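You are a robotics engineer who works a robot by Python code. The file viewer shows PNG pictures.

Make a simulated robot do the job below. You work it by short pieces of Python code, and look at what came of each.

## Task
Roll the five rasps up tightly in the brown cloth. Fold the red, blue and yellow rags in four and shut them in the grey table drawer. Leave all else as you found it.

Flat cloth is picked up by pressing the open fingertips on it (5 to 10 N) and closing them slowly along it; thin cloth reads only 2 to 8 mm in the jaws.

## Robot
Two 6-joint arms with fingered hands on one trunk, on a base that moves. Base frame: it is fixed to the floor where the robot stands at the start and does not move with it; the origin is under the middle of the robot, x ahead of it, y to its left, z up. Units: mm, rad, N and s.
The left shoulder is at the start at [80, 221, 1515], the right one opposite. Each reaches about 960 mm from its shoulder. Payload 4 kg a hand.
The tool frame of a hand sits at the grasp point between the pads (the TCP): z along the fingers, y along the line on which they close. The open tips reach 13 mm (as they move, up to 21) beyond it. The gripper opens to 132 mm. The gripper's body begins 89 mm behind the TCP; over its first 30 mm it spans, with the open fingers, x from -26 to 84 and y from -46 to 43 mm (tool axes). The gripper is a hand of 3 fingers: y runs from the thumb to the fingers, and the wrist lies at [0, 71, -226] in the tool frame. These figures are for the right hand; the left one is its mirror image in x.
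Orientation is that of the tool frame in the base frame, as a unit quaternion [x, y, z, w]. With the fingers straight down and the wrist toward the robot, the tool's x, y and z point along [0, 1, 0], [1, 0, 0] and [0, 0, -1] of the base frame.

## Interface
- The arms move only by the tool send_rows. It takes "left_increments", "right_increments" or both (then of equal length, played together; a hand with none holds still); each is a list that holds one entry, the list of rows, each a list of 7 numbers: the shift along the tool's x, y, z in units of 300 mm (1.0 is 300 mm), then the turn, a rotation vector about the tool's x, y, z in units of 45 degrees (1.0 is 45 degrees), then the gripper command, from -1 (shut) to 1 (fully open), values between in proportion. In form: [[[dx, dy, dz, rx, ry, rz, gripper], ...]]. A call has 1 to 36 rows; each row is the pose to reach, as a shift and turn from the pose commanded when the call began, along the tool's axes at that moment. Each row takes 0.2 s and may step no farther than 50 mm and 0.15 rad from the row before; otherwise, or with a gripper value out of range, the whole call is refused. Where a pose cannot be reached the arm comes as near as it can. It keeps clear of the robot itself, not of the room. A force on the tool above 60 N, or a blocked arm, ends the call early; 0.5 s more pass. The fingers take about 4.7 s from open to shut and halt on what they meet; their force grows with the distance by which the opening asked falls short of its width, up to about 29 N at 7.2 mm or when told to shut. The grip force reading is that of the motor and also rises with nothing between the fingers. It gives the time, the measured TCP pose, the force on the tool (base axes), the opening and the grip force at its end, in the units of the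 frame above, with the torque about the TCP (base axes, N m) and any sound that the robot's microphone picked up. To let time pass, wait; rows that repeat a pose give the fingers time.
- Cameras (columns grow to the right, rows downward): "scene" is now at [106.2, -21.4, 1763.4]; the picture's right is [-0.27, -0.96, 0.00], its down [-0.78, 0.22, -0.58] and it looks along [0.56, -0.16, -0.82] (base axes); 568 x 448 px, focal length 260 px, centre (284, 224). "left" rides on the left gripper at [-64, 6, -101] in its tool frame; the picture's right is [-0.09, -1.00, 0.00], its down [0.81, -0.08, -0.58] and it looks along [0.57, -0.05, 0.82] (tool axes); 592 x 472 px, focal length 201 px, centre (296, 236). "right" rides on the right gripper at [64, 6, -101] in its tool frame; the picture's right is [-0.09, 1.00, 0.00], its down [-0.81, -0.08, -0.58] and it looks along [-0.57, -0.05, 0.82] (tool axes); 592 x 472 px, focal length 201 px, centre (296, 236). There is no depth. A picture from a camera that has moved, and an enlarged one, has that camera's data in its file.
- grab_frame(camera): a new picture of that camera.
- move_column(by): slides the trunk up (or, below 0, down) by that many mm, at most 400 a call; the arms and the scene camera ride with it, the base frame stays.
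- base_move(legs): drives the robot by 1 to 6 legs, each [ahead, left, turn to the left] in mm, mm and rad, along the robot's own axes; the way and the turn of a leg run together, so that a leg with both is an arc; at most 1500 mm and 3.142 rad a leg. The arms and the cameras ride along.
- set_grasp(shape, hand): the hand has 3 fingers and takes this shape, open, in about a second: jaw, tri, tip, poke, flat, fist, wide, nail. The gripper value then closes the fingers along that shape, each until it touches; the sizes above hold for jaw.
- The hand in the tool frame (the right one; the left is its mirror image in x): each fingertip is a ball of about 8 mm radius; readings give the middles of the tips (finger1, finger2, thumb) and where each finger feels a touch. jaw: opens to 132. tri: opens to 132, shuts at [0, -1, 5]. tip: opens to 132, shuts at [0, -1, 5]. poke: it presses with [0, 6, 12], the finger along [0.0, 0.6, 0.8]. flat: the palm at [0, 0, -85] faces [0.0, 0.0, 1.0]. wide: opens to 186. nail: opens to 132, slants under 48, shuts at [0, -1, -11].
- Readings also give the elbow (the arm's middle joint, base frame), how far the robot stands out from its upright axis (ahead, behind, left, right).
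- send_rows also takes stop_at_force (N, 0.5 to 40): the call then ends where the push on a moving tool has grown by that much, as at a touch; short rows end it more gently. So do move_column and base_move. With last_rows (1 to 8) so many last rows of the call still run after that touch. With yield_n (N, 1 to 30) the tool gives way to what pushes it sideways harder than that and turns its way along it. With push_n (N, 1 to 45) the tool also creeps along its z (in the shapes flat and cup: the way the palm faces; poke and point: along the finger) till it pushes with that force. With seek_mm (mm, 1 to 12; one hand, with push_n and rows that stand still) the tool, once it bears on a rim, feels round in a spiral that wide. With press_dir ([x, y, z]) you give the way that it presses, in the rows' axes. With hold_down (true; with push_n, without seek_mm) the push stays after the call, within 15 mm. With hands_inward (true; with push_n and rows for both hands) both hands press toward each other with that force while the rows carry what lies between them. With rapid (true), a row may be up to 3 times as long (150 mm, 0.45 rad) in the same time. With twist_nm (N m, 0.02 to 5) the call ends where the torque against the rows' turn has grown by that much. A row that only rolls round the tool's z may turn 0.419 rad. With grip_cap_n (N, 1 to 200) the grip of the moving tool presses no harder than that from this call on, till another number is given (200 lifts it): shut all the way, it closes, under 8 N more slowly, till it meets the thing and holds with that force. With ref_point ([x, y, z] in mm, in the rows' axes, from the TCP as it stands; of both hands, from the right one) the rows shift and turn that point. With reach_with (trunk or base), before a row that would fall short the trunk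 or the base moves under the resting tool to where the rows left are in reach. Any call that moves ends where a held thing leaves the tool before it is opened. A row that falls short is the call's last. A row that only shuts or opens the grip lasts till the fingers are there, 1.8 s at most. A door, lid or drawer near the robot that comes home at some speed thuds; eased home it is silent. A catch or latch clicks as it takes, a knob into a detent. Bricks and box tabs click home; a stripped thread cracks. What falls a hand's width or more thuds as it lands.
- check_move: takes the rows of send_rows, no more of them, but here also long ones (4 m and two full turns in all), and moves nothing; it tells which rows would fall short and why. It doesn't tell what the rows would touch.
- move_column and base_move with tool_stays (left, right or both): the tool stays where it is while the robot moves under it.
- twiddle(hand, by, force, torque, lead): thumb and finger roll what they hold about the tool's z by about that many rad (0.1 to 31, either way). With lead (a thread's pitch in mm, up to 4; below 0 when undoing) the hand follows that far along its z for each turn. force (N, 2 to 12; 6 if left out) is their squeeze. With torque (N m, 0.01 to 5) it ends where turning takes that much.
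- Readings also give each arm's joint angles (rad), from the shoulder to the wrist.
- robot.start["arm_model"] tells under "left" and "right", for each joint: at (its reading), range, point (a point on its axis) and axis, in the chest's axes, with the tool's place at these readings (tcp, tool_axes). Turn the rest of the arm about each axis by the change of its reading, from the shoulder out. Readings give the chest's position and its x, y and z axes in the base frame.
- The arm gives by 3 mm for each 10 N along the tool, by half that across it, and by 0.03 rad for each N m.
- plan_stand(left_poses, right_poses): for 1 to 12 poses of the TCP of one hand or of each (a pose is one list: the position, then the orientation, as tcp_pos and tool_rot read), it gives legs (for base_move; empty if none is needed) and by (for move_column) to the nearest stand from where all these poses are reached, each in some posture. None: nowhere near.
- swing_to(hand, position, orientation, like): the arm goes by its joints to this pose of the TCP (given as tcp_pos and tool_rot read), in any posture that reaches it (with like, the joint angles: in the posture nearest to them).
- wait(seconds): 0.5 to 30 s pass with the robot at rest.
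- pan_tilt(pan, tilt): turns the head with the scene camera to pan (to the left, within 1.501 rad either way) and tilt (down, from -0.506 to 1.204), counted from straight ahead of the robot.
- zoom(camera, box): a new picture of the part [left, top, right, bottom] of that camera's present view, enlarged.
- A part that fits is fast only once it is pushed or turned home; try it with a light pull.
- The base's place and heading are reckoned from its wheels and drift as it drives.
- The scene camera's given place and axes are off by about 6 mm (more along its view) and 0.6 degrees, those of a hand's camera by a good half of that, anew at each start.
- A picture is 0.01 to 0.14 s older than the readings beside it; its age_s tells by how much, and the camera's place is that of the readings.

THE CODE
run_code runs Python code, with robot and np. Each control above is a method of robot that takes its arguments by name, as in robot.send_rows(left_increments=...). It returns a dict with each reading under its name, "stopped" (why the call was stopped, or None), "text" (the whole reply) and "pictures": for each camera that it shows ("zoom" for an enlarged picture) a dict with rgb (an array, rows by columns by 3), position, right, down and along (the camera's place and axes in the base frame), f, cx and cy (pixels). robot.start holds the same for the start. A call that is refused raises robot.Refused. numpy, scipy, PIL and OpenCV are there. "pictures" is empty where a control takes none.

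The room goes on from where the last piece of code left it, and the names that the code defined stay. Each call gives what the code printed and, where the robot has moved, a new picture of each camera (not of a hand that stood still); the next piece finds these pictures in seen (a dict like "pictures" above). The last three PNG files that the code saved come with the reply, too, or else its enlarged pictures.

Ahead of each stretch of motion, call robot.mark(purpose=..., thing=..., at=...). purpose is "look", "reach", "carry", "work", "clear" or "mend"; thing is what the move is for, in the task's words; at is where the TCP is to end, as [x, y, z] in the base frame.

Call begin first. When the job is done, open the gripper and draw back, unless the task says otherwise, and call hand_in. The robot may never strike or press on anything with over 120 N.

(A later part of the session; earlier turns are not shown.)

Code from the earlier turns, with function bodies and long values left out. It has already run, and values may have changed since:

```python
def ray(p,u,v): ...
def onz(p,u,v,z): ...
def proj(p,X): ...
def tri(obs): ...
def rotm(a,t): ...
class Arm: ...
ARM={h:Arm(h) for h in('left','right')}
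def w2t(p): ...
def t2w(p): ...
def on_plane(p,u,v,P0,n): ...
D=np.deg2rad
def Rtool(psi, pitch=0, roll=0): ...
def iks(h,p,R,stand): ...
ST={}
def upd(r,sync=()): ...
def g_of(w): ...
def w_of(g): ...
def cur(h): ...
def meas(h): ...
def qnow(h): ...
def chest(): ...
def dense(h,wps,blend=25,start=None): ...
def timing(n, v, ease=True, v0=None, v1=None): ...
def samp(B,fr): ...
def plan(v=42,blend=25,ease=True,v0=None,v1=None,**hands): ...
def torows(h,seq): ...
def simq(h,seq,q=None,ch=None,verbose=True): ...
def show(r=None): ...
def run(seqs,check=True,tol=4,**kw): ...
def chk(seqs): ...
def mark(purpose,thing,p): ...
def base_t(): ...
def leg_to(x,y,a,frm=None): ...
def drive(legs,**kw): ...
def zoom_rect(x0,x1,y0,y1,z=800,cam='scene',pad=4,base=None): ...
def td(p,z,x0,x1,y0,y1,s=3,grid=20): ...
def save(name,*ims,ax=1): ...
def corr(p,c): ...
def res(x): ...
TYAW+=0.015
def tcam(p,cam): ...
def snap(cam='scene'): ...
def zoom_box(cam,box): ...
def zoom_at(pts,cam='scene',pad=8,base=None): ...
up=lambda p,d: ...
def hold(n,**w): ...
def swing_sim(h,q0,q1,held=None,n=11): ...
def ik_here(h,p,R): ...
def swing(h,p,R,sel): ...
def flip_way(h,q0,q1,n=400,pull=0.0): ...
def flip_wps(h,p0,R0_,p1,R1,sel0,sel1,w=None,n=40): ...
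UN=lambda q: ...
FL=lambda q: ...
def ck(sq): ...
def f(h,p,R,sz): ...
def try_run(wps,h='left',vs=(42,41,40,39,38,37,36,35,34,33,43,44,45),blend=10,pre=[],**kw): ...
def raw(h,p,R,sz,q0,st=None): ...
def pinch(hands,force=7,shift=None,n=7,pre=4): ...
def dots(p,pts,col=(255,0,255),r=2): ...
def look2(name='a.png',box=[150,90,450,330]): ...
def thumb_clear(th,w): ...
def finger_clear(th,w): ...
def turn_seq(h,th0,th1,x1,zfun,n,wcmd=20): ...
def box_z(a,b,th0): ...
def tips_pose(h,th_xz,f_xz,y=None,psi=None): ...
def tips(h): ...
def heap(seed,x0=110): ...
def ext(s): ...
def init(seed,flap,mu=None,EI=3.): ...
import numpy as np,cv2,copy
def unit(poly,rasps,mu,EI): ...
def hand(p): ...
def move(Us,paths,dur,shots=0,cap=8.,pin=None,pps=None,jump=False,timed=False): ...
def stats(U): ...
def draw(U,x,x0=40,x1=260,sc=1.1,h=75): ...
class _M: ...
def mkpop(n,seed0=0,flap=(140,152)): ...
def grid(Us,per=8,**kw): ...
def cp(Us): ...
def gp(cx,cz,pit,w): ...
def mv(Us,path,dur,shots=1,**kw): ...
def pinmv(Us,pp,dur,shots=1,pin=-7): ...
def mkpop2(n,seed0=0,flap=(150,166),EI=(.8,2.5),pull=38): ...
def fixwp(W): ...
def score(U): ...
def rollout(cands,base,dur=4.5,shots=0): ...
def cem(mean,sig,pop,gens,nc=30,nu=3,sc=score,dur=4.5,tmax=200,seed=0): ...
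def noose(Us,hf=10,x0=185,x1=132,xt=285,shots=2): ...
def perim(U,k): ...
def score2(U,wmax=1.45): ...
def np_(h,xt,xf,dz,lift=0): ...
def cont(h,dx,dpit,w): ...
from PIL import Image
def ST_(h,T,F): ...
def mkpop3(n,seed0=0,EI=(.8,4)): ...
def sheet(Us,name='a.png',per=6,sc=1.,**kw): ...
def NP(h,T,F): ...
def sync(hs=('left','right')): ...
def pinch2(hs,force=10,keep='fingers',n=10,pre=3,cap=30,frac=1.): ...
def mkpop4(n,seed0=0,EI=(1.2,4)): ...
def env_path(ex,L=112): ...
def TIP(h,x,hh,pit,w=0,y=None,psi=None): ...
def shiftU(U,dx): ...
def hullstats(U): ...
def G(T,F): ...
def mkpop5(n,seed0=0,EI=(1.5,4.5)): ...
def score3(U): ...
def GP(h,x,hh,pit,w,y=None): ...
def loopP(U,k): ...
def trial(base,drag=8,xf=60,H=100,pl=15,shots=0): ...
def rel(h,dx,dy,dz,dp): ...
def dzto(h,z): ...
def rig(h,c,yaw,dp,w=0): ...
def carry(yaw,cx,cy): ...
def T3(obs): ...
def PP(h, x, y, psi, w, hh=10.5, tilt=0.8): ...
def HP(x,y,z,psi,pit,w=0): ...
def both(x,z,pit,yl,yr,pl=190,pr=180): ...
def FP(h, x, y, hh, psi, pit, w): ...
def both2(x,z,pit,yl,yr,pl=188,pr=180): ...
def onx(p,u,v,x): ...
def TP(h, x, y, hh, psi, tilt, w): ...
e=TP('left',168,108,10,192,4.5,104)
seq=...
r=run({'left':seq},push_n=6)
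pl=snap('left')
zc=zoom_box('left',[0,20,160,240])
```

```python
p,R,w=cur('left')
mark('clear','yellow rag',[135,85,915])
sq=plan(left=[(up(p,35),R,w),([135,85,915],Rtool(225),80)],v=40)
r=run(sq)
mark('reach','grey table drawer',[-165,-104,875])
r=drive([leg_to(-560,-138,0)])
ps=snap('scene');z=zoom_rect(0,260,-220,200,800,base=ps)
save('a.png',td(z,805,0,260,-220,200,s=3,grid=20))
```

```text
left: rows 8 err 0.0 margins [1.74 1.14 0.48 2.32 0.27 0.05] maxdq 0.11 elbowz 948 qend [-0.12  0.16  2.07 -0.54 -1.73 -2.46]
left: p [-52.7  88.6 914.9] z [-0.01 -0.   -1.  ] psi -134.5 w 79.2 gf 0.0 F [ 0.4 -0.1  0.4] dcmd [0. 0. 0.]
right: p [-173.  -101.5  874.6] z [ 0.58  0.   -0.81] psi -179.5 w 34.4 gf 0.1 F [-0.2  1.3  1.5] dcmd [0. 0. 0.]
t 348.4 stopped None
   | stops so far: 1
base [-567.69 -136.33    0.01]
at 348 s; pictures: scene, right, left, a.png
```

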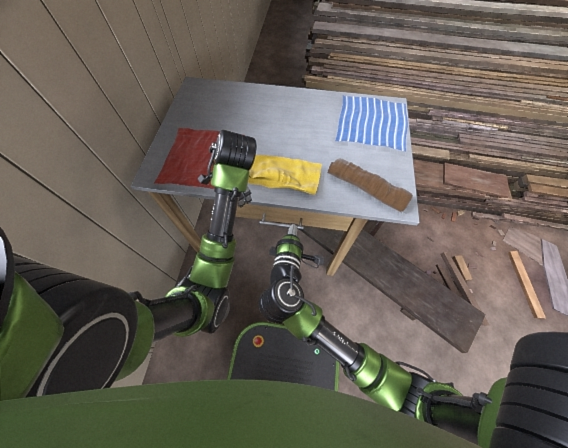

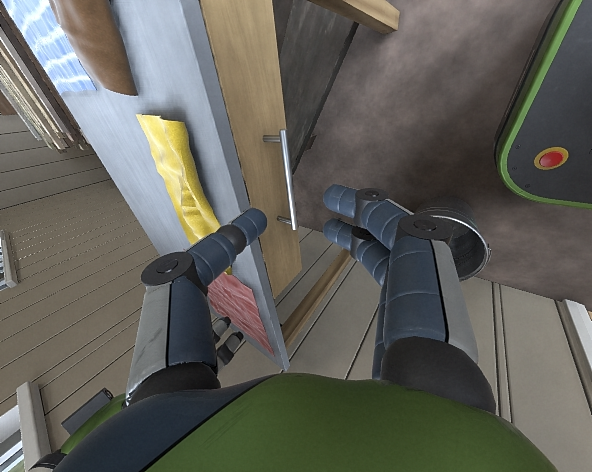

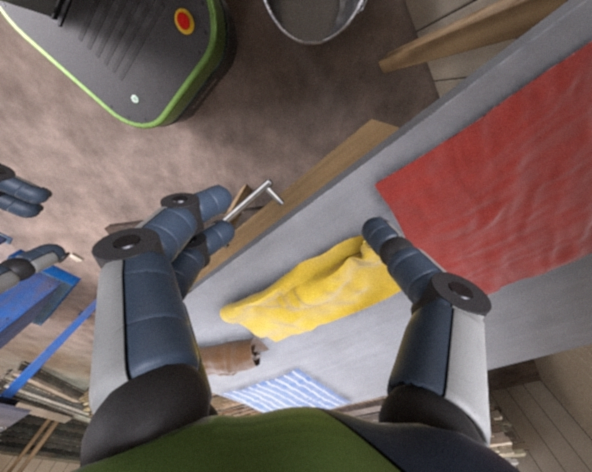

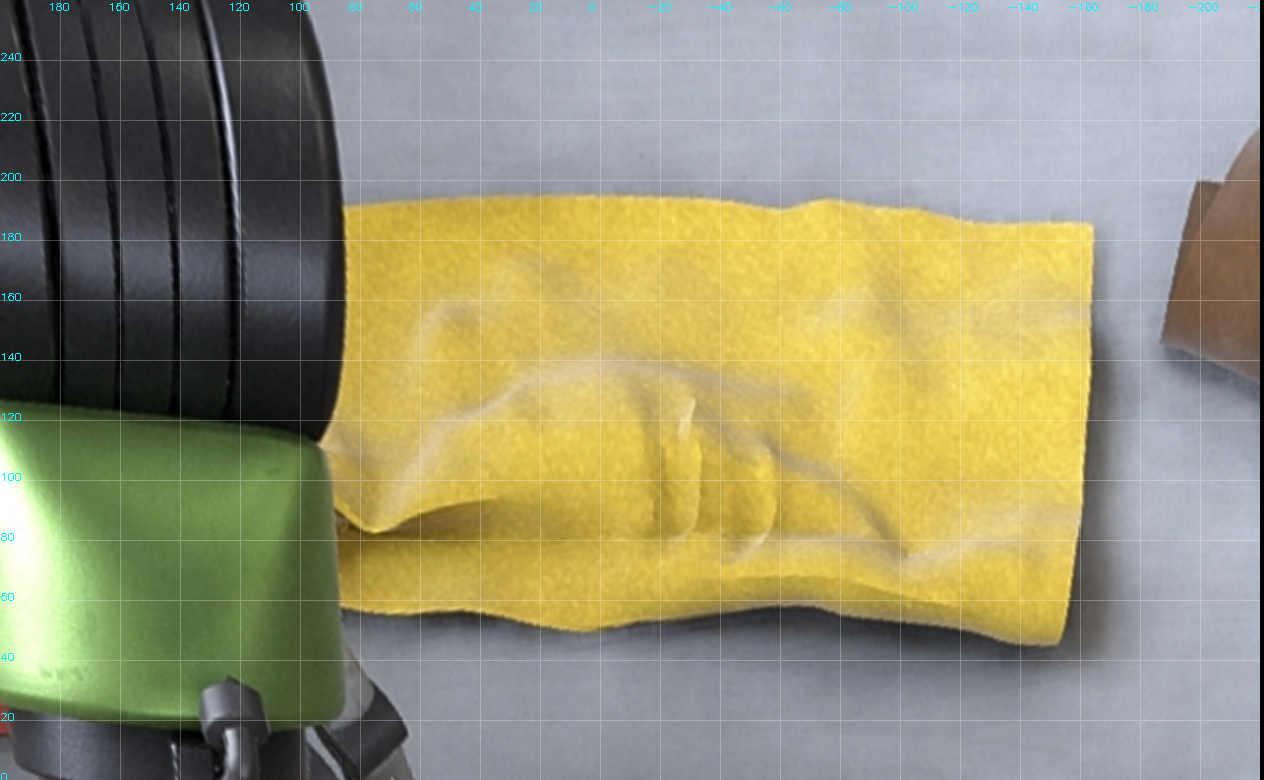

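```python
h1=zoom_at([[-41,-135,720],[-41,36,720],[0,-135,720],[0,36,720]],'right',pad=14)
h2=zoom_at([[-41,-135,720],[-41,36,720],[0,-135,720],[0,36,720]],'left',pad=14)
h3=zoom_at([[-41,-135,720],[-41,36,720],[0,-135,720],[0,36,720]],'scene',pad=6)
def drawpts(p,pts,col=(255,0,0)):
    im=np.ascontiguousarray(p['rgb']).copy()
    for X in pts:
        u,v=proj(p,X);cv2.circle(im,(int(round(u)),int(round(v))),3,col,-1)
    return im
P=[[-41.7,30.6,720.5],[-41,-129.5,720.5],[-4.5,19,720.5],[-4.5,-118,720.5]]
save('a.png',*[drawpts(h,P) for h in(h1,h2,h3)])
save('b.png',zoom_box('left',[280,200,420,320])['rgb'],zoom_box('right',[120,100,260,290])['rgb'])
```

```text
at 348 s; pictures: a.png, b.png
```

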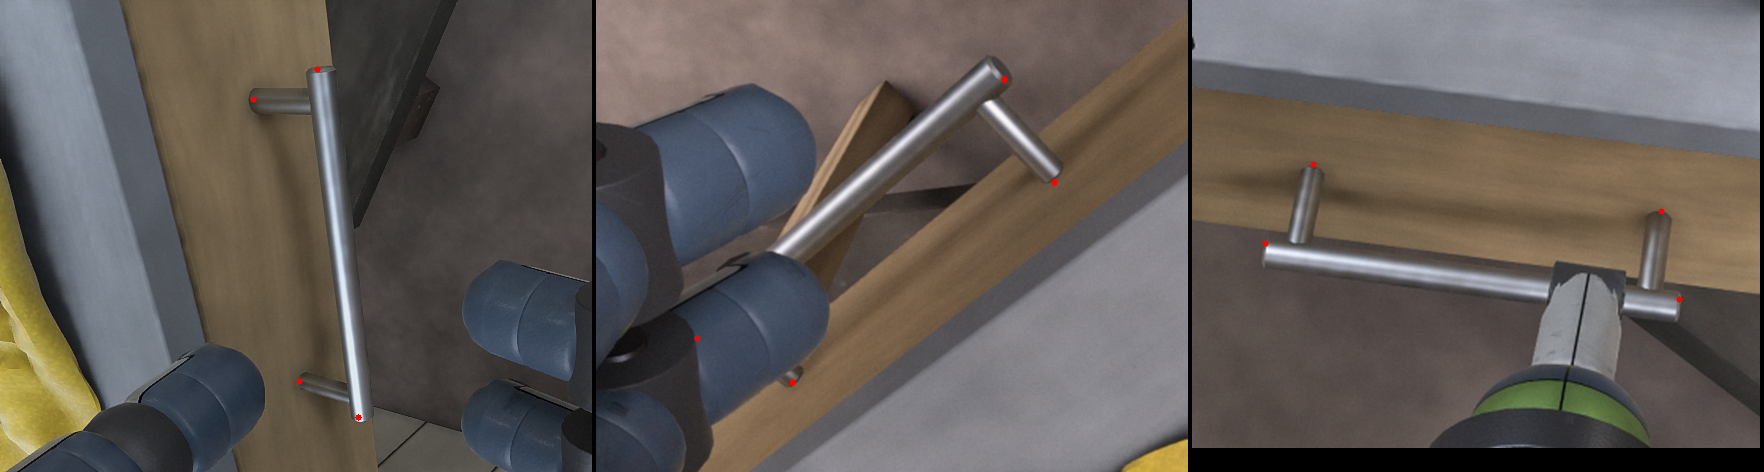

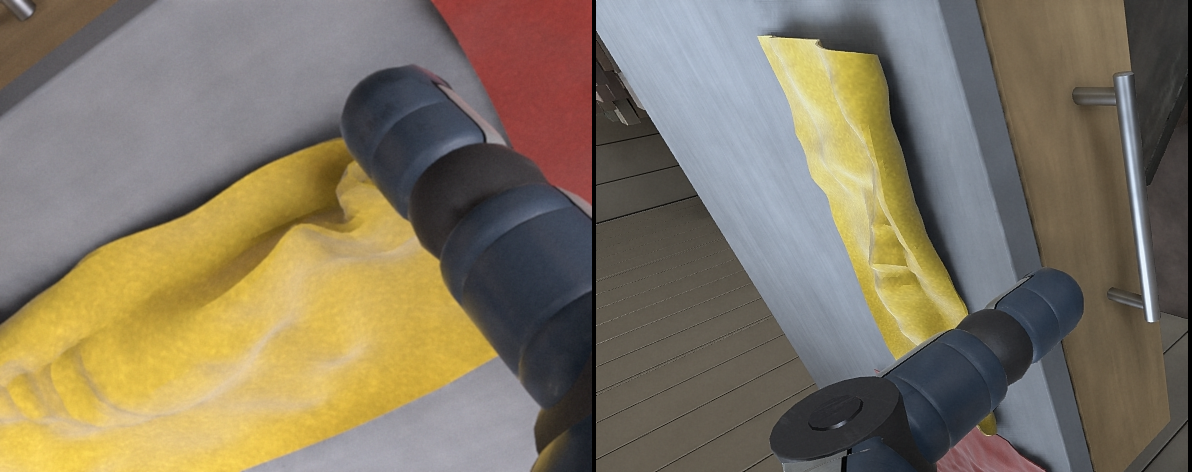

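```python
A,e=tri([(h1,363,417),(h2,400,69),(h3,74,255)]);B,e2=tri([(h1,322,69),(h3,487,309)]);print(A,e,B,e2)
bar=(A+B)/2;bar[0]=np.clip(bar[0],-46,-42);print(bar)
R=Rtool(180,-52);p=bar+3*R[:,2]
mark('reach','grey table drawer',p)
sq=plan(right=[(p-62*R[:,2],R,28),(p,R,28)],v=40,v1=6)
r=run(sq);show(r);print(tips('right'))
save('a.png',zoom_box('right',[220,130,380,300])['rgb'])
```

```text
[-45.25  29.95 719.06] [np.float64(0.8801869786322535), np.float64(0.40555703724925557), np.float64(0.9034803557579547)] [ -47.48 -130.13  725.21] [np.float64(0.1110572439854445), np.float64(0.11105724398549043)]
[-46.   -50.09 722.13]
  right: rows 9 err 0.1 margins [0.76 0.92 0.5  1.02 0.81 1.05] maxdq 0.18 elbowz 947 qend [-0.94  0.08  1.15 -1.84 -1.   -1.14]
left: p [-53.4  89.  915.1] z [-0.01 -0.   -1.  ] psi -134.5 w 79.2 gf 0.1 F [ 0.4 -0.3  0.5] dcmd [-0.7  0.3  0.2]
right: p [-44.  -49.7 720.3] z [ 0.79  0.   -0.61] psi 179.8 w 29.5 gf 0.0 F [-0.2  2.3  2. ] dcmd [-0.4  0.4  0. ]
t 350.7 stopped None
   | right joints allow a turn about the tool's z of: [4.887, -0.873]
   | stops so far: 1
[[-53.6 -61.3 700.4]
 [-52.9 -37.8 699.1]
 [-26.6 -49.9 736.4]]
at 351 s; pictures: scene, right, a.png
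```

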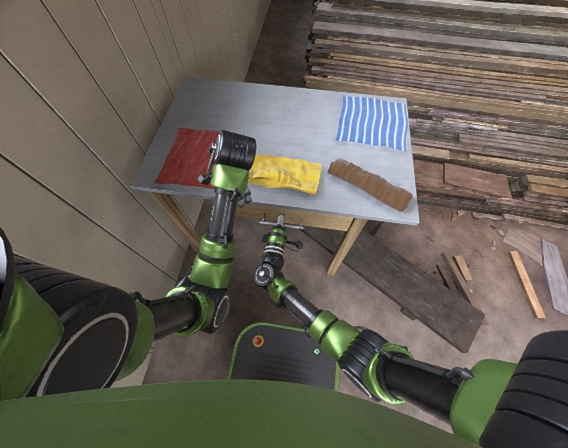

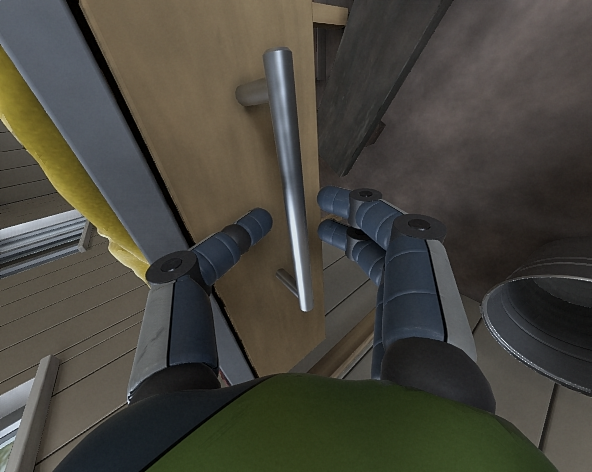

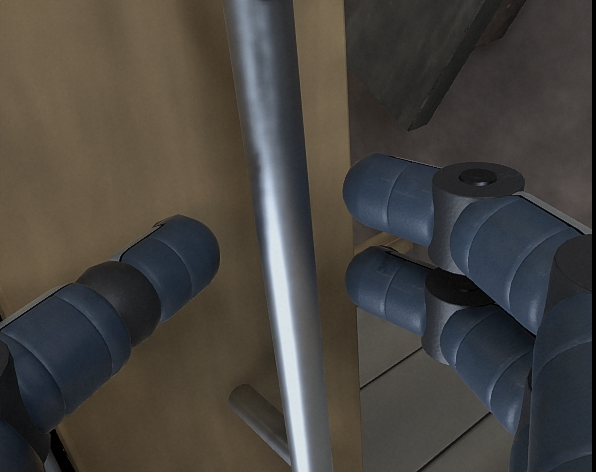

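```python
pr=snap('right')
A,e=tri([(h1,363,417),(h2,400,69),(pr,306,308)]);B,e2=tri([(h1,322,69),(pr,278,52)]);print(A,e,B,e2)
p,R=meas('right');print(R.T@((A+B)/2-p))
```

```text
[-44.96  30.21 720.19] [np.float64(0.6202866190537973), np.float64(0.7017770262908533), np.float64(0.6219739662116899)] [ -42.53 -129.32  719.21] [np.float64(0.09178686765638769), np.float64(0.09178686765635904)]
[-0.17  0.29  0.6 ]
at 351 s; pictures: none, as the robot has not moved
```

```python
p,R,w=cur('right');p2=p+2.5*R[:,2]
print(ck({'right':[(p2+[-x,0,0],R,0) for x in np.linspace(10,290,15)]}))
mark('work','grey table drawer',p2+[-270,0,0])
r=run({'right':[(p+1.5*R[:,2],R,20),(p2,R,12),(p2,R,5),(p2,R,0),(p2,R,0)]},grip_cap_n=30);show(r)
if 5<ST['right_grip_width']<14:
    xs=np.cumsum([2,4,6,9,12,15,17,17,17,17,17,15,12,9,7])
    r=run({'right':[(p2+[-x,0,0],R,0) for x in xs]},yield_n=8);show(r)
```

```text
every row is in reach
  right: rows 5 err 0.0 margins [0.93 1.24 1.1  1.01 1.01 1.87] maxdq 0.01 elbowz 953 qend [-0.94  0.09  1.14 -1.85 -1.   -1.13]
left: p [-52.4  89.2 914.6] z [-0.01 -0.   -1.  ] psi -134.5 w 79.2 gf 0.0 F [ 0.5 -0.5  0.3] dcmd [ 0.2  0.5 -0.3]
right: p [-37.3 -50.  715.8] z [ 0.79 -0.   -0.62] psi 179.8 w 5.8 gf 28.8 F [12.7  2.4 -0.5] dcmd [ 4.4  0.1 -2.9]
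t 352.9 stopped None
   | left_mean force: [0.38, -0.33, 0.5]
   | right_mean force: [11.84, 0.93, -0.03]
   | right_touch: [[10.6, 5.4, -4.2], [-10.2, 5.6, -5.3], [-0.1, -1.4, -4.9]]
   | right joints allow a turn about the tool's z of: [4.887, -0.873]
   | stops so far: 1
  right: rows 15 err 0.1 margins [0.45 1.05 1.11 1.02 0.57 1.76] maxdq 0.05 elbowz 947 qend [-1.42 -0.1   1.35 -1.65 -1.44 -1.24]
left: p [-52.7  88.3 914.9] z [-0.01 -0.   -1.  ] psi -134.5 w 79.2 gf 0.1 F [ 0.5 -0.8  0.5] dcmd [ 0.  -0.3  0. ]
right: p [-213.2  -52.9  715.5] z [ 0.79 -0.   -0.62] psi 180.0 w 4.9 gf 29.5 F [13.  -3.1  0.9] dcmd [0. 0. 0.]
t 356.4 stopped None
   | right_touch: [[9.6, 5.2, -4.1], [-10.2, 5.8, -4.6], [0.5, -0.5, -4.9]]
   | right joints allow a turn about the tool's z of: [1.571, -1.396]
   | stops so far: 1
at 356 s; pictures: scene, right
```

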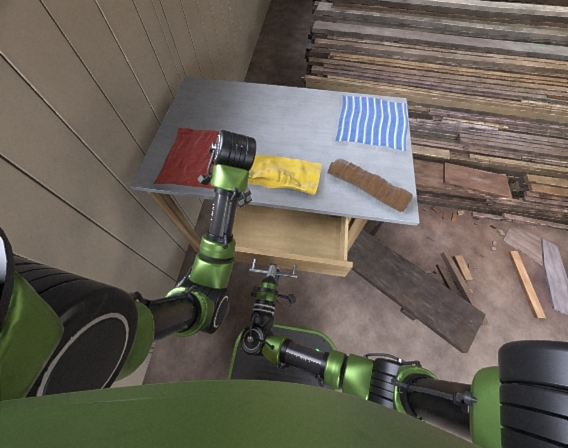

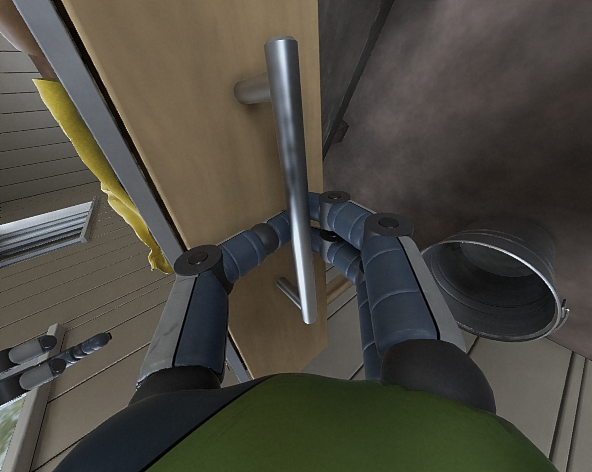

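```python
sync(['right']);p,R,w=cur('right')
xs=np.cumsum([4]+[5]*21+[3])
r=run({'right':[(p+[-x,0,0],R,0) for x in xs]},yield_n=8,stop_at_force=16);show(r)
ps=snap('scene');z=zoom_rect(-340,40,-300,220,720,base=ps);save('a.png',z['rgb'])
```

```text
right: rows 23 err 0.1 margins [0.1  1.04 1.21 1.21 0.23 1.76] maxdq 0.02 elbowz 947 qend [-1.77 -0.1   1.34 -1.54 -1.78 -1.24]
left: p [-52.7  88.3 914.9] z [-0.01 -0.   -1.  ] psi -134.5 w 79.2 gf 0.0 F [ 0.7 -0.5  0.4] dcmd [ 0.  -0.3  0. ]
right: p [-325.1  -54.3  715.1] z [ 0.79 -0.   -0.61] psi -179.8 w 2.2 gf 28.9 F [13.2 -4.4  1.6] dcmd [0. 0. 0.]
t 361.5 stopped None
   | right_touch: [-, -, [-0.5, -0.5, -3.8]]
   | right joints allow a turn about the tool's z of: [0.349, -1.571]
   | stops so far: 1
at 361 s; pictures: scene, right, a.png
```

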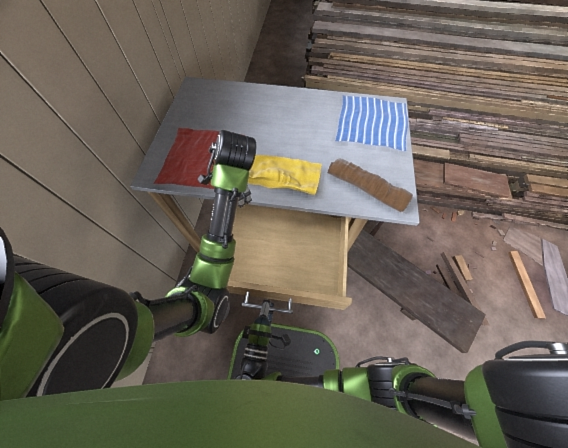

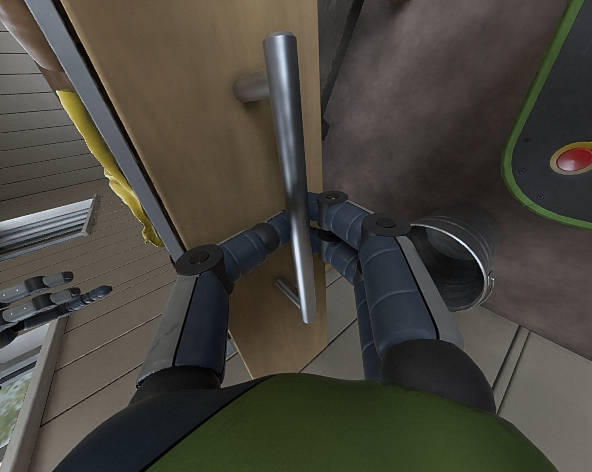

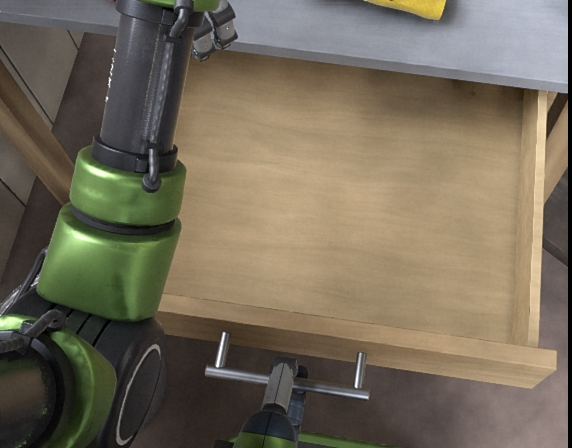

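```python
pl=snap('left')
save('a.png',np.array(Image.fromarray(pl['rgb']).resize((1184,944),Image.BICUBIC)))
d1=zoom_at([[-300,-290,780],[-300,-200,660],[0,-290,780],[0,-200,660]],base=ps);save('b.png',np.array(Image.fromarray(d1['rgb']).resize((1136,896),Image.BICUBIC)))
```

```text
at 361 s; pictures: a.png, b.png
```

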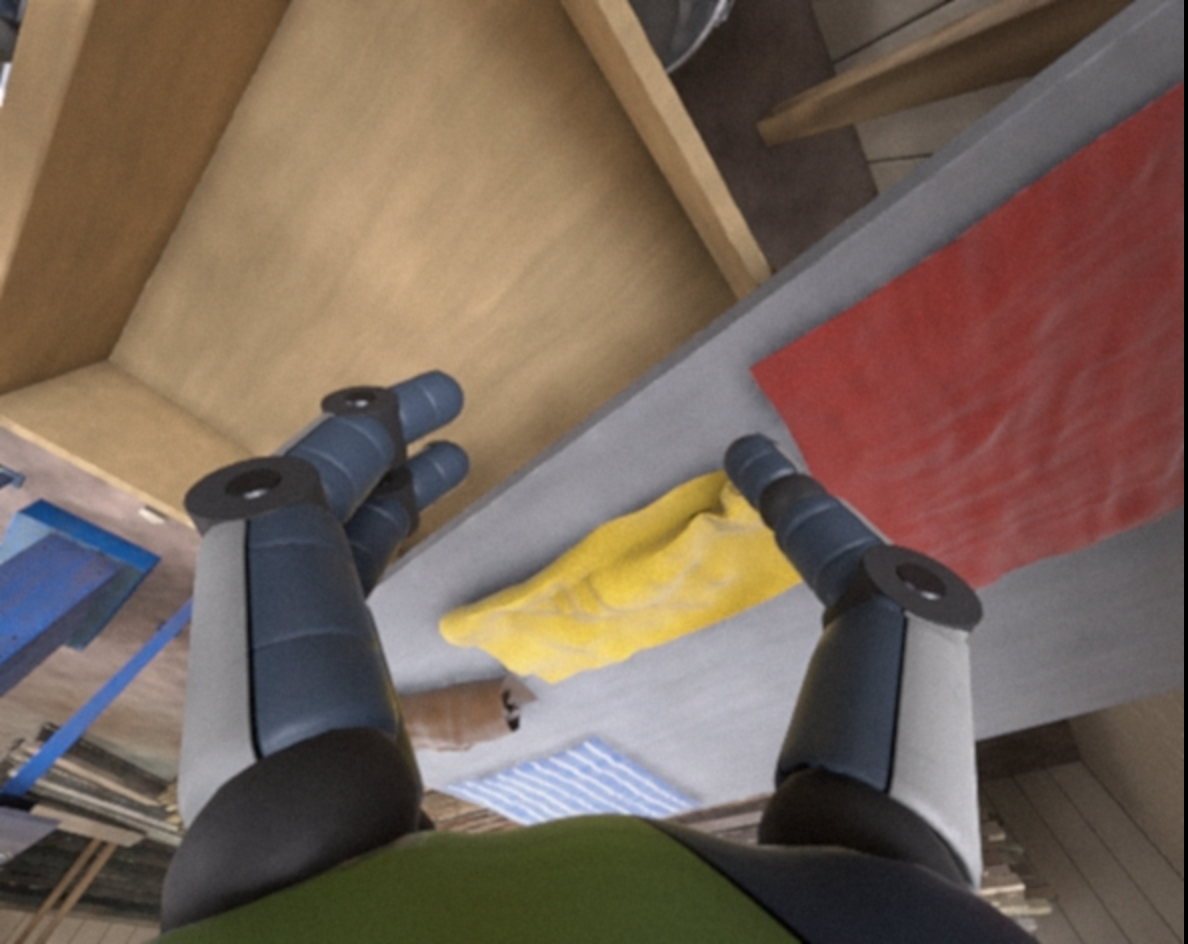

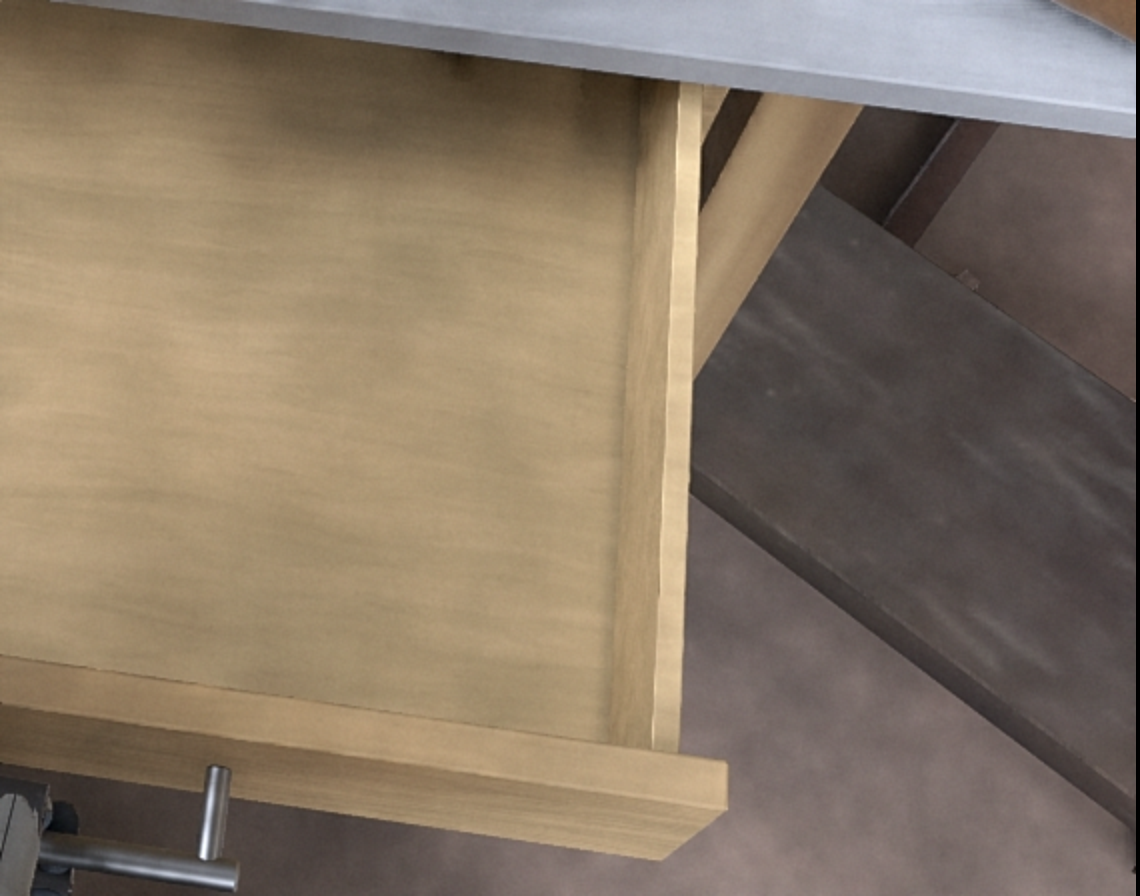

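```python
def ony(p,u,v,y):
    o,d=ray(p,u,v);return o+d*(y-o[1])/d[1]
print('front top outer R',onx(d1,727/2,810/2,-294),'bottom',onx(d1,660/2,858/2,-294))
for z in(770,776):print(z,'front inner top',onz(d1,727/2,762/2,z),onz(d1,0,655/2,z),'outer',onz(d1,727/2,810/2,z), 'L cam', onz(pl,85/2,0,z),onz(pl,0,300/2,z))
for z in(670,680,690,700):
    print(z,'floor/front',np.round(onz(pl,290/2,0,z)),'corner',np.round(onz(pl,107/2,358/2,z)),np.round(onz(pl,250/2,455/2,z)),'scene floor/side',np.round(onz(d1,608/2,740/2,z)),np.round(onz(d1,640/2,80/2,z)))
for z in(735,745,755,765):
    print(z,'side top in',np.round(onz(d1,652/2,748/2,z)),np.round(onz(d1,680/2,82/2,z)),'Lcam R side',np.round(onz(pl,0,416/2,z)),np.round(onz(pl,185/2,515/2,z)),'L side in',np.round(onz(pl,565/2,0,z)),np.round(onz(pl,738/2,296/2,z)),'out',np.round(onz(pl,628/2,0,z)),np.round(onz(pl,770/2,272/2,z)))
print('table edge low',onz(d1,0.5*60,1,781),onz(d1,1130/2,137/2,781))
```

```text
front top outer R [-294.   -300.08  769.21] bottom [-294.   -297.85  664.18]
770 front inner top [-277.55 -299.26  770.  ] [-280.32  -37.53  770.  ] outer [-294.17 -299.9   770.  ] L cam [-284.53    7.6   770.  ] [-279.2  -169.41  770.  ]
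776 front inner top [-278.97 -297.94  776.  ] [-281.71  -38.21  776.  ] outer [-295.46 -298.58  776.  ] L cam [-280.07   10.57  776.  ] [-274.87 -162.11  776.  ]
670 floor/front [-283.   50.  670.] corner [-280. -279.  670.] [-153. -283.  670.] scene floor/side [-253. -274.  670.] [  53. -269.  670.]
680 floor/front [-278.   52.  680.] corner [-275. -267.  680.] [-151. -271.  680.] scene floor/side [-255. -272.  680.] [  47. -268.  680.]
690 floor/front [-273.   55.  690.] corner [-270. -256.  690.] [-150. -260.  690.] scene floor/side [-257. -270.  690.] [  41. -266.  690.]
700 floor/front [-268.   57.  700.] corner [-264. -244.  700.] [-148. -248.  700.] scene floor/side [-260. -269.  700.] [  35. -264.  700.]
735 side top in [-268. -279.  735.] [  16. -276.  735.] Lcam R side [-284. -322.  735.] [-151. -319.  735.] L side in [-167.  165.  735.] [  1. 166. 735.] out [-149.  188.  735.] [  1. 188. 735.]
745 side top in [-271. -277.  745.] [  11. -274.  745.] Lcam R side [-278. -306.  745.] [-149. -304.  745.] L side in [-165.  163.  745.] [ -3. 165. 745.] out [-147.  185.  745.] [ -3. 186. 745.]
755 side top in [-273. -276.  755.] [   5. -272.  755.] Lcam R side [-271. -290.  755.] [-147. -288.  755.] L side in [-163.  162.  755.] [ -7. 164. 755.] out [-145.  183.  755.] [ -7. 184. 755.]
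765 side top in [-276. -274.  765.] [  -1. -270.  765.] Lcam R side [-265. -274.  765.] [-145. -272.  765.] L side in [-160.  161.  765.] [-10. 162. 765.] out [-144.  181.  765.] [-10. 182. 765.]
table edge low [-12.41 -11.91 781.  ] [  -7.7  -446.87  781.  ]
at 361 s; pictures: none, as the robot has not moved
```

```python
ZD=680.
def LP(x,y,z,psi,lean,w=0):
    # lean>0: wrist leans toward the fingers' side
    return np.array([x,y,z],float),Rtool(psi)@rotm([1,0,0],D(lean)),w
p,R,w=LP(0,0,0,270,30);print('z',R[:,2])
def best(h,p,R,st,sel=lambda q:q[4]<0):
    s=[q for q in iks(h,p,R,st) if sel(q)]
    return (np.round(s[0],2).tolist(),round(float(ARM[h].margin(s[0]).min()),2)) if s else None
T={'pick L':('left',LP(120,-15,816,270,0)),'lift L':('left',LP(120,-15,970,270,0)),
 'Lleft0':('left',LP(-95,145,810,270,0)),'Lleft1':('left',LP(-95,10,700,270,34)),
 'Lmid0':('left',LP(-185,20,810,270,0)),'Lmid1':('left',LP(-185,-120,700,270,34)),
 'Lmid1t':('left',LP(-185,15,700,270,-34)),'Lright0':('left',LP(-95,-255,810,270,0)),'Lright1t':('left',LP(-95,-118,700,270,-34)),
 'pick R':('right',LP(120,-45,816,90,0)),'Rright0':('right',LP(-95,-255,810,90,0)),'Rright1':('right',LP(-95,-118,700,90,34)),
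 'Rmid1':('right',LP(-185,15,700,90,34)),
 'blue':('right',LP(380,-330,816,165,0)),'blue2':('right',LP(350,-300,816,165,20)),'red':('left',LP(155,240,816,270,0)),'red2':('left',LP(155,240,816,215,0)),
 'half L':('left',LP(160,70,816,190,0)),'half R':('right',LP(160,-100,816,180,0)),'lay L':('left',LP(65,70,822,190,36)),'lay R':('right',LP(65,-100,822,180,36))}
for bx in(-568,-480,-420):
    print(bx)
    for k,(h,(p,R,w)) in T.items():print('  ',k,best(h,p,R,(bx,-137,1323,0)))
```

```text
z [ 0.    0.5  -0.87]
-568
   pick L ([-0.27, 0.79, 0.77, -0.68, -1.73, -1.35], 0.28)
   lift L None
   Lleft0 ([-0.03, 0.06, 1.86, -0.73, -1.86, -1.79], 0.15)
   Lleft1 None
   Lmid0 None
   Lmid1 None
   Lmid1t ([-0.01, -0.2, 1.82, -0.11, -1.62, -1.57], 0.39)
   Lright0 None
   Lright1t ([-0.33, 0.1, 1.5, -0.1, -1.64, -1.25], 0.37)
   pick R None
   Rright0 None
   Rright1 None
   Rmid1 None
   blue None
   blue2 None
   red ([0.13, 0.89, 0.57, -0.7, -1.4, -1.6], 0.54)
   red2 ([0.19, 0.64, 1.03, -0.31, -1.04, -2.65], 0.35)
   half L ([-0.05, 0.58, 1.13, -0.16, -1.03, -2.89], 0.12)
   half R ([-0.42, 0.79, 0.76, -0.33, -0.92, -2.61], 0.39)
   lay L ([-0.13, -0.03, 1.75, -0.65, -0.5, -2.48], 0.52)
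   lay R ([-0.61, 0.18, 1.51, -1.03, -0.71, -2.07], 0.94)
-480
   pick L ([-0.32, 0.48, 1.3, -0.71, -1.93, -1.46], 0.08)
   lift L None
   Lleft0 ([-0.03, -0.17, 2.11, -0.74, -1.87, -1.79], 0.13)
   Lleft1 None
   Lmid0 None
   Lmid1 None
   Lmid1t ([-0.01, -0.44, 2.0, -0.11, -1.56, -1.56], 0.44)
   Lright0 None
   Lright1t ([-0.41, -0.12, 1.75, -0.1, -1.67, -1.16], 0.34)
   pick R ([-0.63, 0.87, 0.61, -0.58, -1.89, -1.01], 0.12)
   Rright0 None
   Rright1 None
   Rmid1 None
   blue None
   blue2 ([-0.15, 0.75, 0.71, -0.7, -0.57, -2.31], 0.68)
   red ([0.15, 0.52, 1.23, -0.69, -1.61, -1.8], 0.39)
   red2 ([0.23, 0.37, 1.46, -0.26, -1.19, -2.74], 0.26)
   half L ([-0.05, 0.32, 1.54, -0.16, -1.18, -2.9], 0.1)
   half R ([-0.48, 0.5, 1.27, -0.33, -1.15, -2.62], 0.38)
   lay L ([-0.17, -0.26, 1.97, -0.72, -0.52, -2.41], 0.59)
   lay R ([-0.75, -0.01, 1.73, -1.08, -0.84, -2.02], 0.83)
-420
   pick L None
   lift L None
   Lleft0 ([-0.04, -0.34, 2.25, -0.73, -1.86, -1.77], 0.15)
   Lleft1 None
   Lmid0 None
   Lmid1 None
   Lmid1t ([-0.01, -0.6, 2.09, -0.11, -1.49, -1.55], 0.48)
   Lright0 None
   Lright1t ([-0.5, -0.27, 1.87, -0.09, -1.66, -1.08], 0.35)
   pick R None
   Rright0 None
   Rright1 None
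   Rmid1 None
   blue ([-0.07, 0.93, 0.49, -0.3, -0.78, -2.66], 0.34)
   blue2 ([-0.17, 0.51, 1.13, -0.57, -0.73, -2.46], 0.54)
   red ([0.17, 0.35, 1.49, -0.69, -1.68, -1.88], 0.33)
   red2 ([0.26, 0.22, 1.68, -0.24, -1.25, -2.79], 0.21)
   half L ([-0.06, 0.16, 1.76, -0.16, -1.24, -2.91], 0.09)
   half R ([-0.54, 0.35, 1.5, -0.35, -1.25, -2.59], 0.41)
   lay L ([-0.21, -0.42, 2.09, -0.83, -0.52, -2.28], 0.47)
   lay R ([-0.87, -0.12, 1.85, -1.14, -0.95, -1.96], 0.72)
at 361 s; pictures: none, as the robot has not moved
```

```python
T={'pickL':('left',LP(120,-15,816,270,0)),'lift':('left',LP(120,-15,965,270,-12)),'lift0':('left',LP(120,-15,965,270,0)),
 'L0':('left',LP(-45,85,815,180,14)),'L1':('left',LP(-175,85,703,180,30)),
 'M0':('left',LP(-45,-55,815,180,14)),'M1':('left',LP(-175,-55,703,180,30)),
 'R0':('left',LP(-45,-195,815,180,14)),'R1':('left',LP(-175,-195,703,180,30)),
 'blue':('right',LP(350,-300,816,165,20)),'red':('left',LP(155,240,816,215,0)),
 'hL':('left',LP(160,70,816,188,0)),'hR':('right',LP(160,-100,816,180,0)),'hLu':('left',LP(200,70,955,188,0)),'hRu':('right',LP(200,-100,955,180,0))}
print(list(T))
for bx in(-568,-520,-480,-440):
    for sz in(1323,1400,1470):
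        out=[]
        for k,(h,(p,R,w)) in T.items():
            b=best(h,p,R,(bx,-137,sz,0));out.append('  -  ' if b is None else f'{b[1]:5.2f}')
        print(bx,sz,' '.join(out))
```

```text
['pickL', 'lift', 'lift0', 'L0', 'L1', 'M0', 'M1', 'R0', 'R1', 'blue', 'red', 'hL', 'hR', 'hLu', 'hRu']
-568 1323  0.28   -     -     -     -    0.32  0.70  0.63  0.76   -    0.35  0.07  0.39  0.03  0.28
-568 1400   -    0.12  0.11   -     -    0.44  0.78  0.78  0.76   -    0.46  0.12   -    0.06  0.35
-568 1470   -    0.29  0.27   -     -    0.59  0.91  0.97  0.76   -     -     -     -    0.09   -  
-520 1323  0.15   -     -     -    0.44  0.38  0.62  0.68  0.62   -    0.30  0.06  0.38  0.02  0.27
-520 1400  0.34  0.01  0.01   -     -    0.51  0.71  0.84  0.62   -    0.37  0.10  0.49  0.04  0.32
-520 1470   -    0.17  0.15   -     -    0.67  0.84  1.02  0.62   -    0.51  0.16   -    0.07  0.40
-480 1323  0.08   -     -     -     -    0.42  0.58  0.65  0.48  0.68  0.26  0.06  0.38  0.01  0.27
-480 1400  0.25   -     -     -     -    0.60  0.66  0.86  0.48   -    0.33  0.09  0.47  0.04  0.32
-480 1470  0.46  0.10  0.07   -     -    0.77  0.66  0.99  0.48   -    0.42  0.14  0.63  0.06  0.39
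-440 1323  0.02   -     -     -    0.12  0.35  0.39  0.59  0.34  0.57  0.23  0.05  0.40  0.01  0.27
-440 1400  0.18   -     -     -     -    0.56  0.39  0.79  0.34  0.61  0.29  0.09  0.48  0.03  0.33
-440 1470  0.36  0.04  0.01   -     -    0.79  0.39  0.90  0.34   -    0.37  0.13  0.61  0.06  0.39
at 361 s; pictures: none, as the robot has not moved
```

```python
st=(-568,-136,1323,0)
def LQ(x,y,z,psi,lean,w=0): return np.array([x,y,z],float),Rtool(psi,-lean),w
for psi in(180,186,192):
    for (x,z,le) in((-35,815,8),(-100,755,20),(-170,703,30)):
        p,R,w=LQ(x,88,z,psi,le);print('L',psi,x,[np.round(q,2).tolist() for q in iks('left',p,R,st)])
for (x,z,le) in((-35,815,0),(-100,755,20),(-170,703,30)):
    p,R,w=LQ(x,88,z,180,le);print('R',x,[np.round(q,2).tolist() for q in iks('right',p,R,st)])
for z in(816,860,900,940,965):
    print(z,[best('left',*LQ(120,-15,z,psi,le)[:2],st) for psi,le in((270,0),(270,6),(260,0),(250,0))])
for y in(-45,-15,20):print('R pick',y,[best('right',*LQ(x,y,816,90,0)[:2],st) for x in(120,90)],[best('right',*LQ(120,y,816,90,0)[:2],(-480,-136,1323,0))])
```

```text
L 180 -35 []
L 180 -100 []
L 180 -170 [[0.02, -0.58, 1.89, 0.2, -0.09, 2.93]]
L 186 -35 []
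L 186 -100 [[-0.02, -0.36, 1.99, -0.15, -0.6, -2.93]]
L 186 -170 [[-0.03, -0.58, 1.89, -0.82, -0.13, -2.23], [-0.03, -0.58, 1.89, 2.32, 0.13, 0.91]]
L 192 -35 [[-0.03, -0.05, 1.96, -0.18, -1.1, -2.88]]
L 192 -100 [[-0.05, -0.36, 1.99, -0.3, -0.63, -2.71], [-0.05, -0.36, 1.99, 2.84, 0.63, 0.43]]
L 192 -170 [[-0.08, -0.58, 1.89, -1.11, -0.23, -1.85], [-0.08, -0.58, 1.89, 2.03, 0.23, 1.29]]
R -35 [[-0.86, 0.6, 1.09, -0.54, -1.24, -2.23], [-0.86, 0.6, 1.09, 2.6, 1.24, 0.92]]
R -100 [[-1.06, 0.36, 1.2, -0.99, -1.13, -1.83], [-1.06, 0.36, 1.2, 2.15, 1.13, 1.31]]
R -170 [[-1.25, 0.29, 1.07, -1.28, -1.2, -1.46], [-1.25, 0.29, 1.07, 1.87, 1.2, 1.68]]
816 [([-0.27, 0.79, 0.76, -0.68, -1.73, -1.35], 0.28), ([-0.28, 0.69, 0.94, -0.7, -1.72, -1.32], 0.29), ([-0.28, 0.73, 0.87, -0.7, -1.66, -1.51], 0.35), ([-0.28, 0.68, 0.96, -0.7, -1.58, -1.67], 0.43)]
860 [([-0.27, 0.78, 0.91, -0.7, -1.84, -1.44], 0.17), ([-0.28, 0.69, 1.07, -0.72, -1.82, -1.41], 0.19), ([-0.28, 0.73, 1.0, -0.71, -1.76, -1.6], 0.25), ([-0.28, 0.68, 1.08, -0.7, -1.67, -1.75], 0.33)]
900 [([-0.27, 0.79, 1.01, -0.72, -1.92, -1.51], 0.09), ([-0.28, 0.71, 1.15, -0.74, -1.89, -1.48], 0.11), ([-0.28, 0.74, 1.09, -0.72, -1.84, -1.67], 0.17), ([-0.28, 0.7, 1.16, -0.71, -1.75, -1.82], 0.26)]
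940 [([-0.27, 0.81, 1.09, -0.75, -1.99, -1.58], 0.01), ([-0.28, 0.74, 1.22, -0.76, -1.96, -1.55], 0.04), ([-0.28, 0.77, 1.16, -0.74, -1.91, -1.73], 0.1), ([-0.28, 0.73, 1.23, -0.72, -1.82, -1.88], 0.18)]
965 [None, ([-0.28, 0.76, 1.25, -0.78, -2.0, -1.59], 0.0), ([-0.28, 0.79, 1.19, -0.76, -1.95, -1.77], 0.06), ([-0.28, 0.75, 1.26, -0.73, -1.87, -1.92], 0.14)]
R pick -45 [None, None] [([-0.63, 0.86, 0.62, -0.58, -1.89, -1.01], 0.12)]
R pick -15 [None, None] [None]
R pick 20 [None, None] [None]
at 361 s; pictures: none, as the robot has not moved
```

```python
sync(['right']);p,R,w=cur('right');pm=meas('right')[0];print(p,pm)
p=pm.copy()
park=(np.array([-215,-410,905.]),Rtool(168,-8),50)
mark('clear','grey table drawer',park[0])
rel=[(p,R,10),(p,R,18),(p,R,26),(p,R,34),(p,R,38)]
B=dense('right',[(p+[-17,0,20],Rtool(180,-48),40),(p+[-24,-25,85],Rtool(180,-32),42),([-320,-210,880],Rtool(175,-15),46),park],16,start=rel[-1])
seq=rel+samp(B,timing(len(B),42,v0=10))
print(ck({'right':seq}))
r=run({'right':seq});show(r)
```

```text
[-328.18  -53.64  715.73] [-325.07  -54.31  715.1 ]
right hand would fall short: row 14, 15, 16, 17, 18, 19, 20 (row 14: joint 3 at its end (1 is at the shoulder); short by 18.0 mm and 0.017 rad; no clear posture reaches the last pose from here; it does with the base 0.0 mm ahead and 100.0 to the left; it does with the tool turned by [0.227, 0.122, 0.035] rad about the base axes; with reach_with the robot looks for a place from which the rows are in reach)
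  right: rows 20 err 58.9 margins [0.08 0.45 0.   1.32 0.23 0.  ] maxdq 0.35 elbowz 946 qend [ 0.22 -0.47  2.57  0.02 -1.29 -3.  ]
Traceback (most recent call last):
  File "code177", line 9, in <module>
    r=run({'right':seq});show(r)
  File "code8", line 80, in run
    if simq(h,s)[0]>tol: raise RuntimeError('unreachable in model '+h)
                         ^^^^^^^^^^^^^^^^^^^^^^^^^^^^^^^^^^^^^^^^^^^^^
RuntimeError: unreachable in model right
at 361 s; pictures: scene
```

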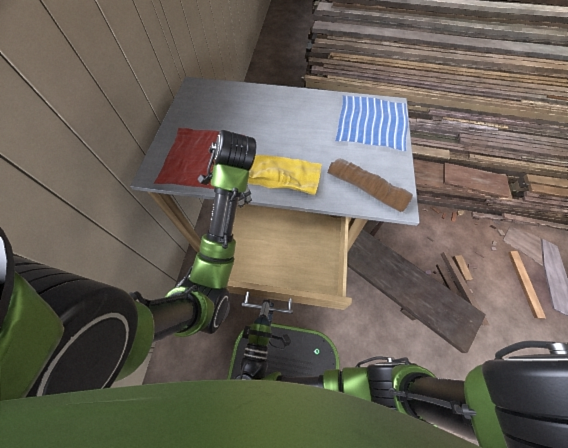

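```python
park=(np.array([-70,-370,900.]),Rtool(168,-5),50)
mark('clear','grey table drawer',park[0])
B=dense('right',[(p+[-17,0,20],Rtool(180,-48),40),(p+[-20,-12,88],Rtool(180,-32),42),([-250,-150,860],Rtool(176,-18),46),park],16,start=rel[-1])
seq=rel+samp(B,timing(len(B),44,v0=10))
t=ck({'right':seq});print(t)
if 'every row' in t:
    r=run({'right':seq});show(r)
```

```text
every row is in reach
  right: rows 21 err 0.1 margins [0.08 0.77 0.17 1.32 0.23 0.05] maxdq 0.20 elbowz 946 qend [-0.   -0.02  2.23 -0.14 -1.43 -2.95]
left: p [-53.3  88.4 915.2] z [-0.01  0.   -1.  ] psi -134.5 w 79.2 gf 0.0 F [ 0.5 -0.   0.5] dcmd [-0.6 -0.3  0.3]
right: p [ -71.9 -367.2  902. ] z [ 0.09  0.   -1.  ] psi 168.2 w 48.1 gf 0.1 F [0.6 0.6 0.6] dcmd [-1.9  2.8  2. ]
t 368.0 stopped None
   | right joints allow a turn about the tool's z of: [1.222, 0.0]
   | stops so far: 1
at 368 s; pictures: scene, right
```

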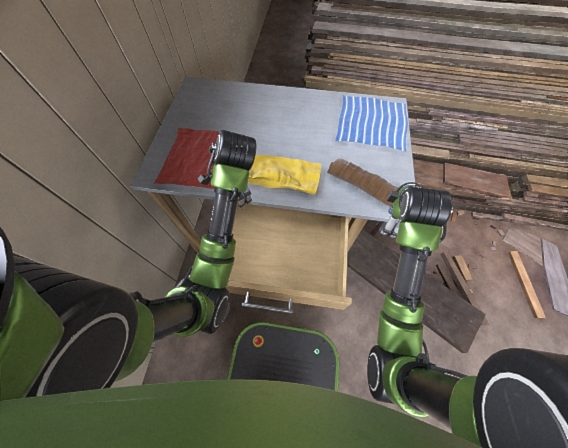

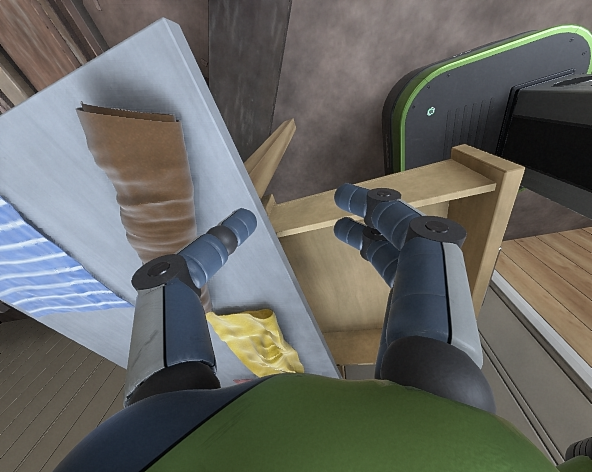

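```python
p,R,w=PP('left',120,-15,270,60,hh=42)
mark('reach','yellow rag',p-[0,0,30])
sq=plan(left=[(p+[-40,12,35],Rtool(265),60),(p,R,60)],v=42)
r=run(sq);show(r);print(tips('left'))
pl=snap('left');save('a.png',td(pl,806,0,260,-220,200,s=3,grid=20))
```

```text
left: rows 9 err 0.0 margins [1.59 1.35 0.54 2.12 0.09 0.6 ] maxdq 0.19 elbowz 963 qend [-0.27  0.77  0.9  -0.68 -1.81 -1.42]
left: p [119.7 -16.  848.7] z [ 0.   -0.01 -1.  ] psi -90.0 w 60.3 gf 0.0 F [0.1 0.1 0.7] dcmd [-0.3 -0.6  0.6]
right: p [ -72.2 -367.5  901.9] z [ 0.09  0.   -1.  ] psi 168.2 w 48.1 gf 0.0 F [0.5 0.7 0.7] dcmd [-2.2  2.5  1.9]
t 370.3 stopped None
   | left joints allow a turn about the tool's z of: [1.571, -0.873]
   | stops so far: 1
[[107.7 -53.7 844. ]
 [131.2 -54.8 844.2]
 [119.9  23.2 844. ]]
at 370 s; pictures: scene, left, a.png
```

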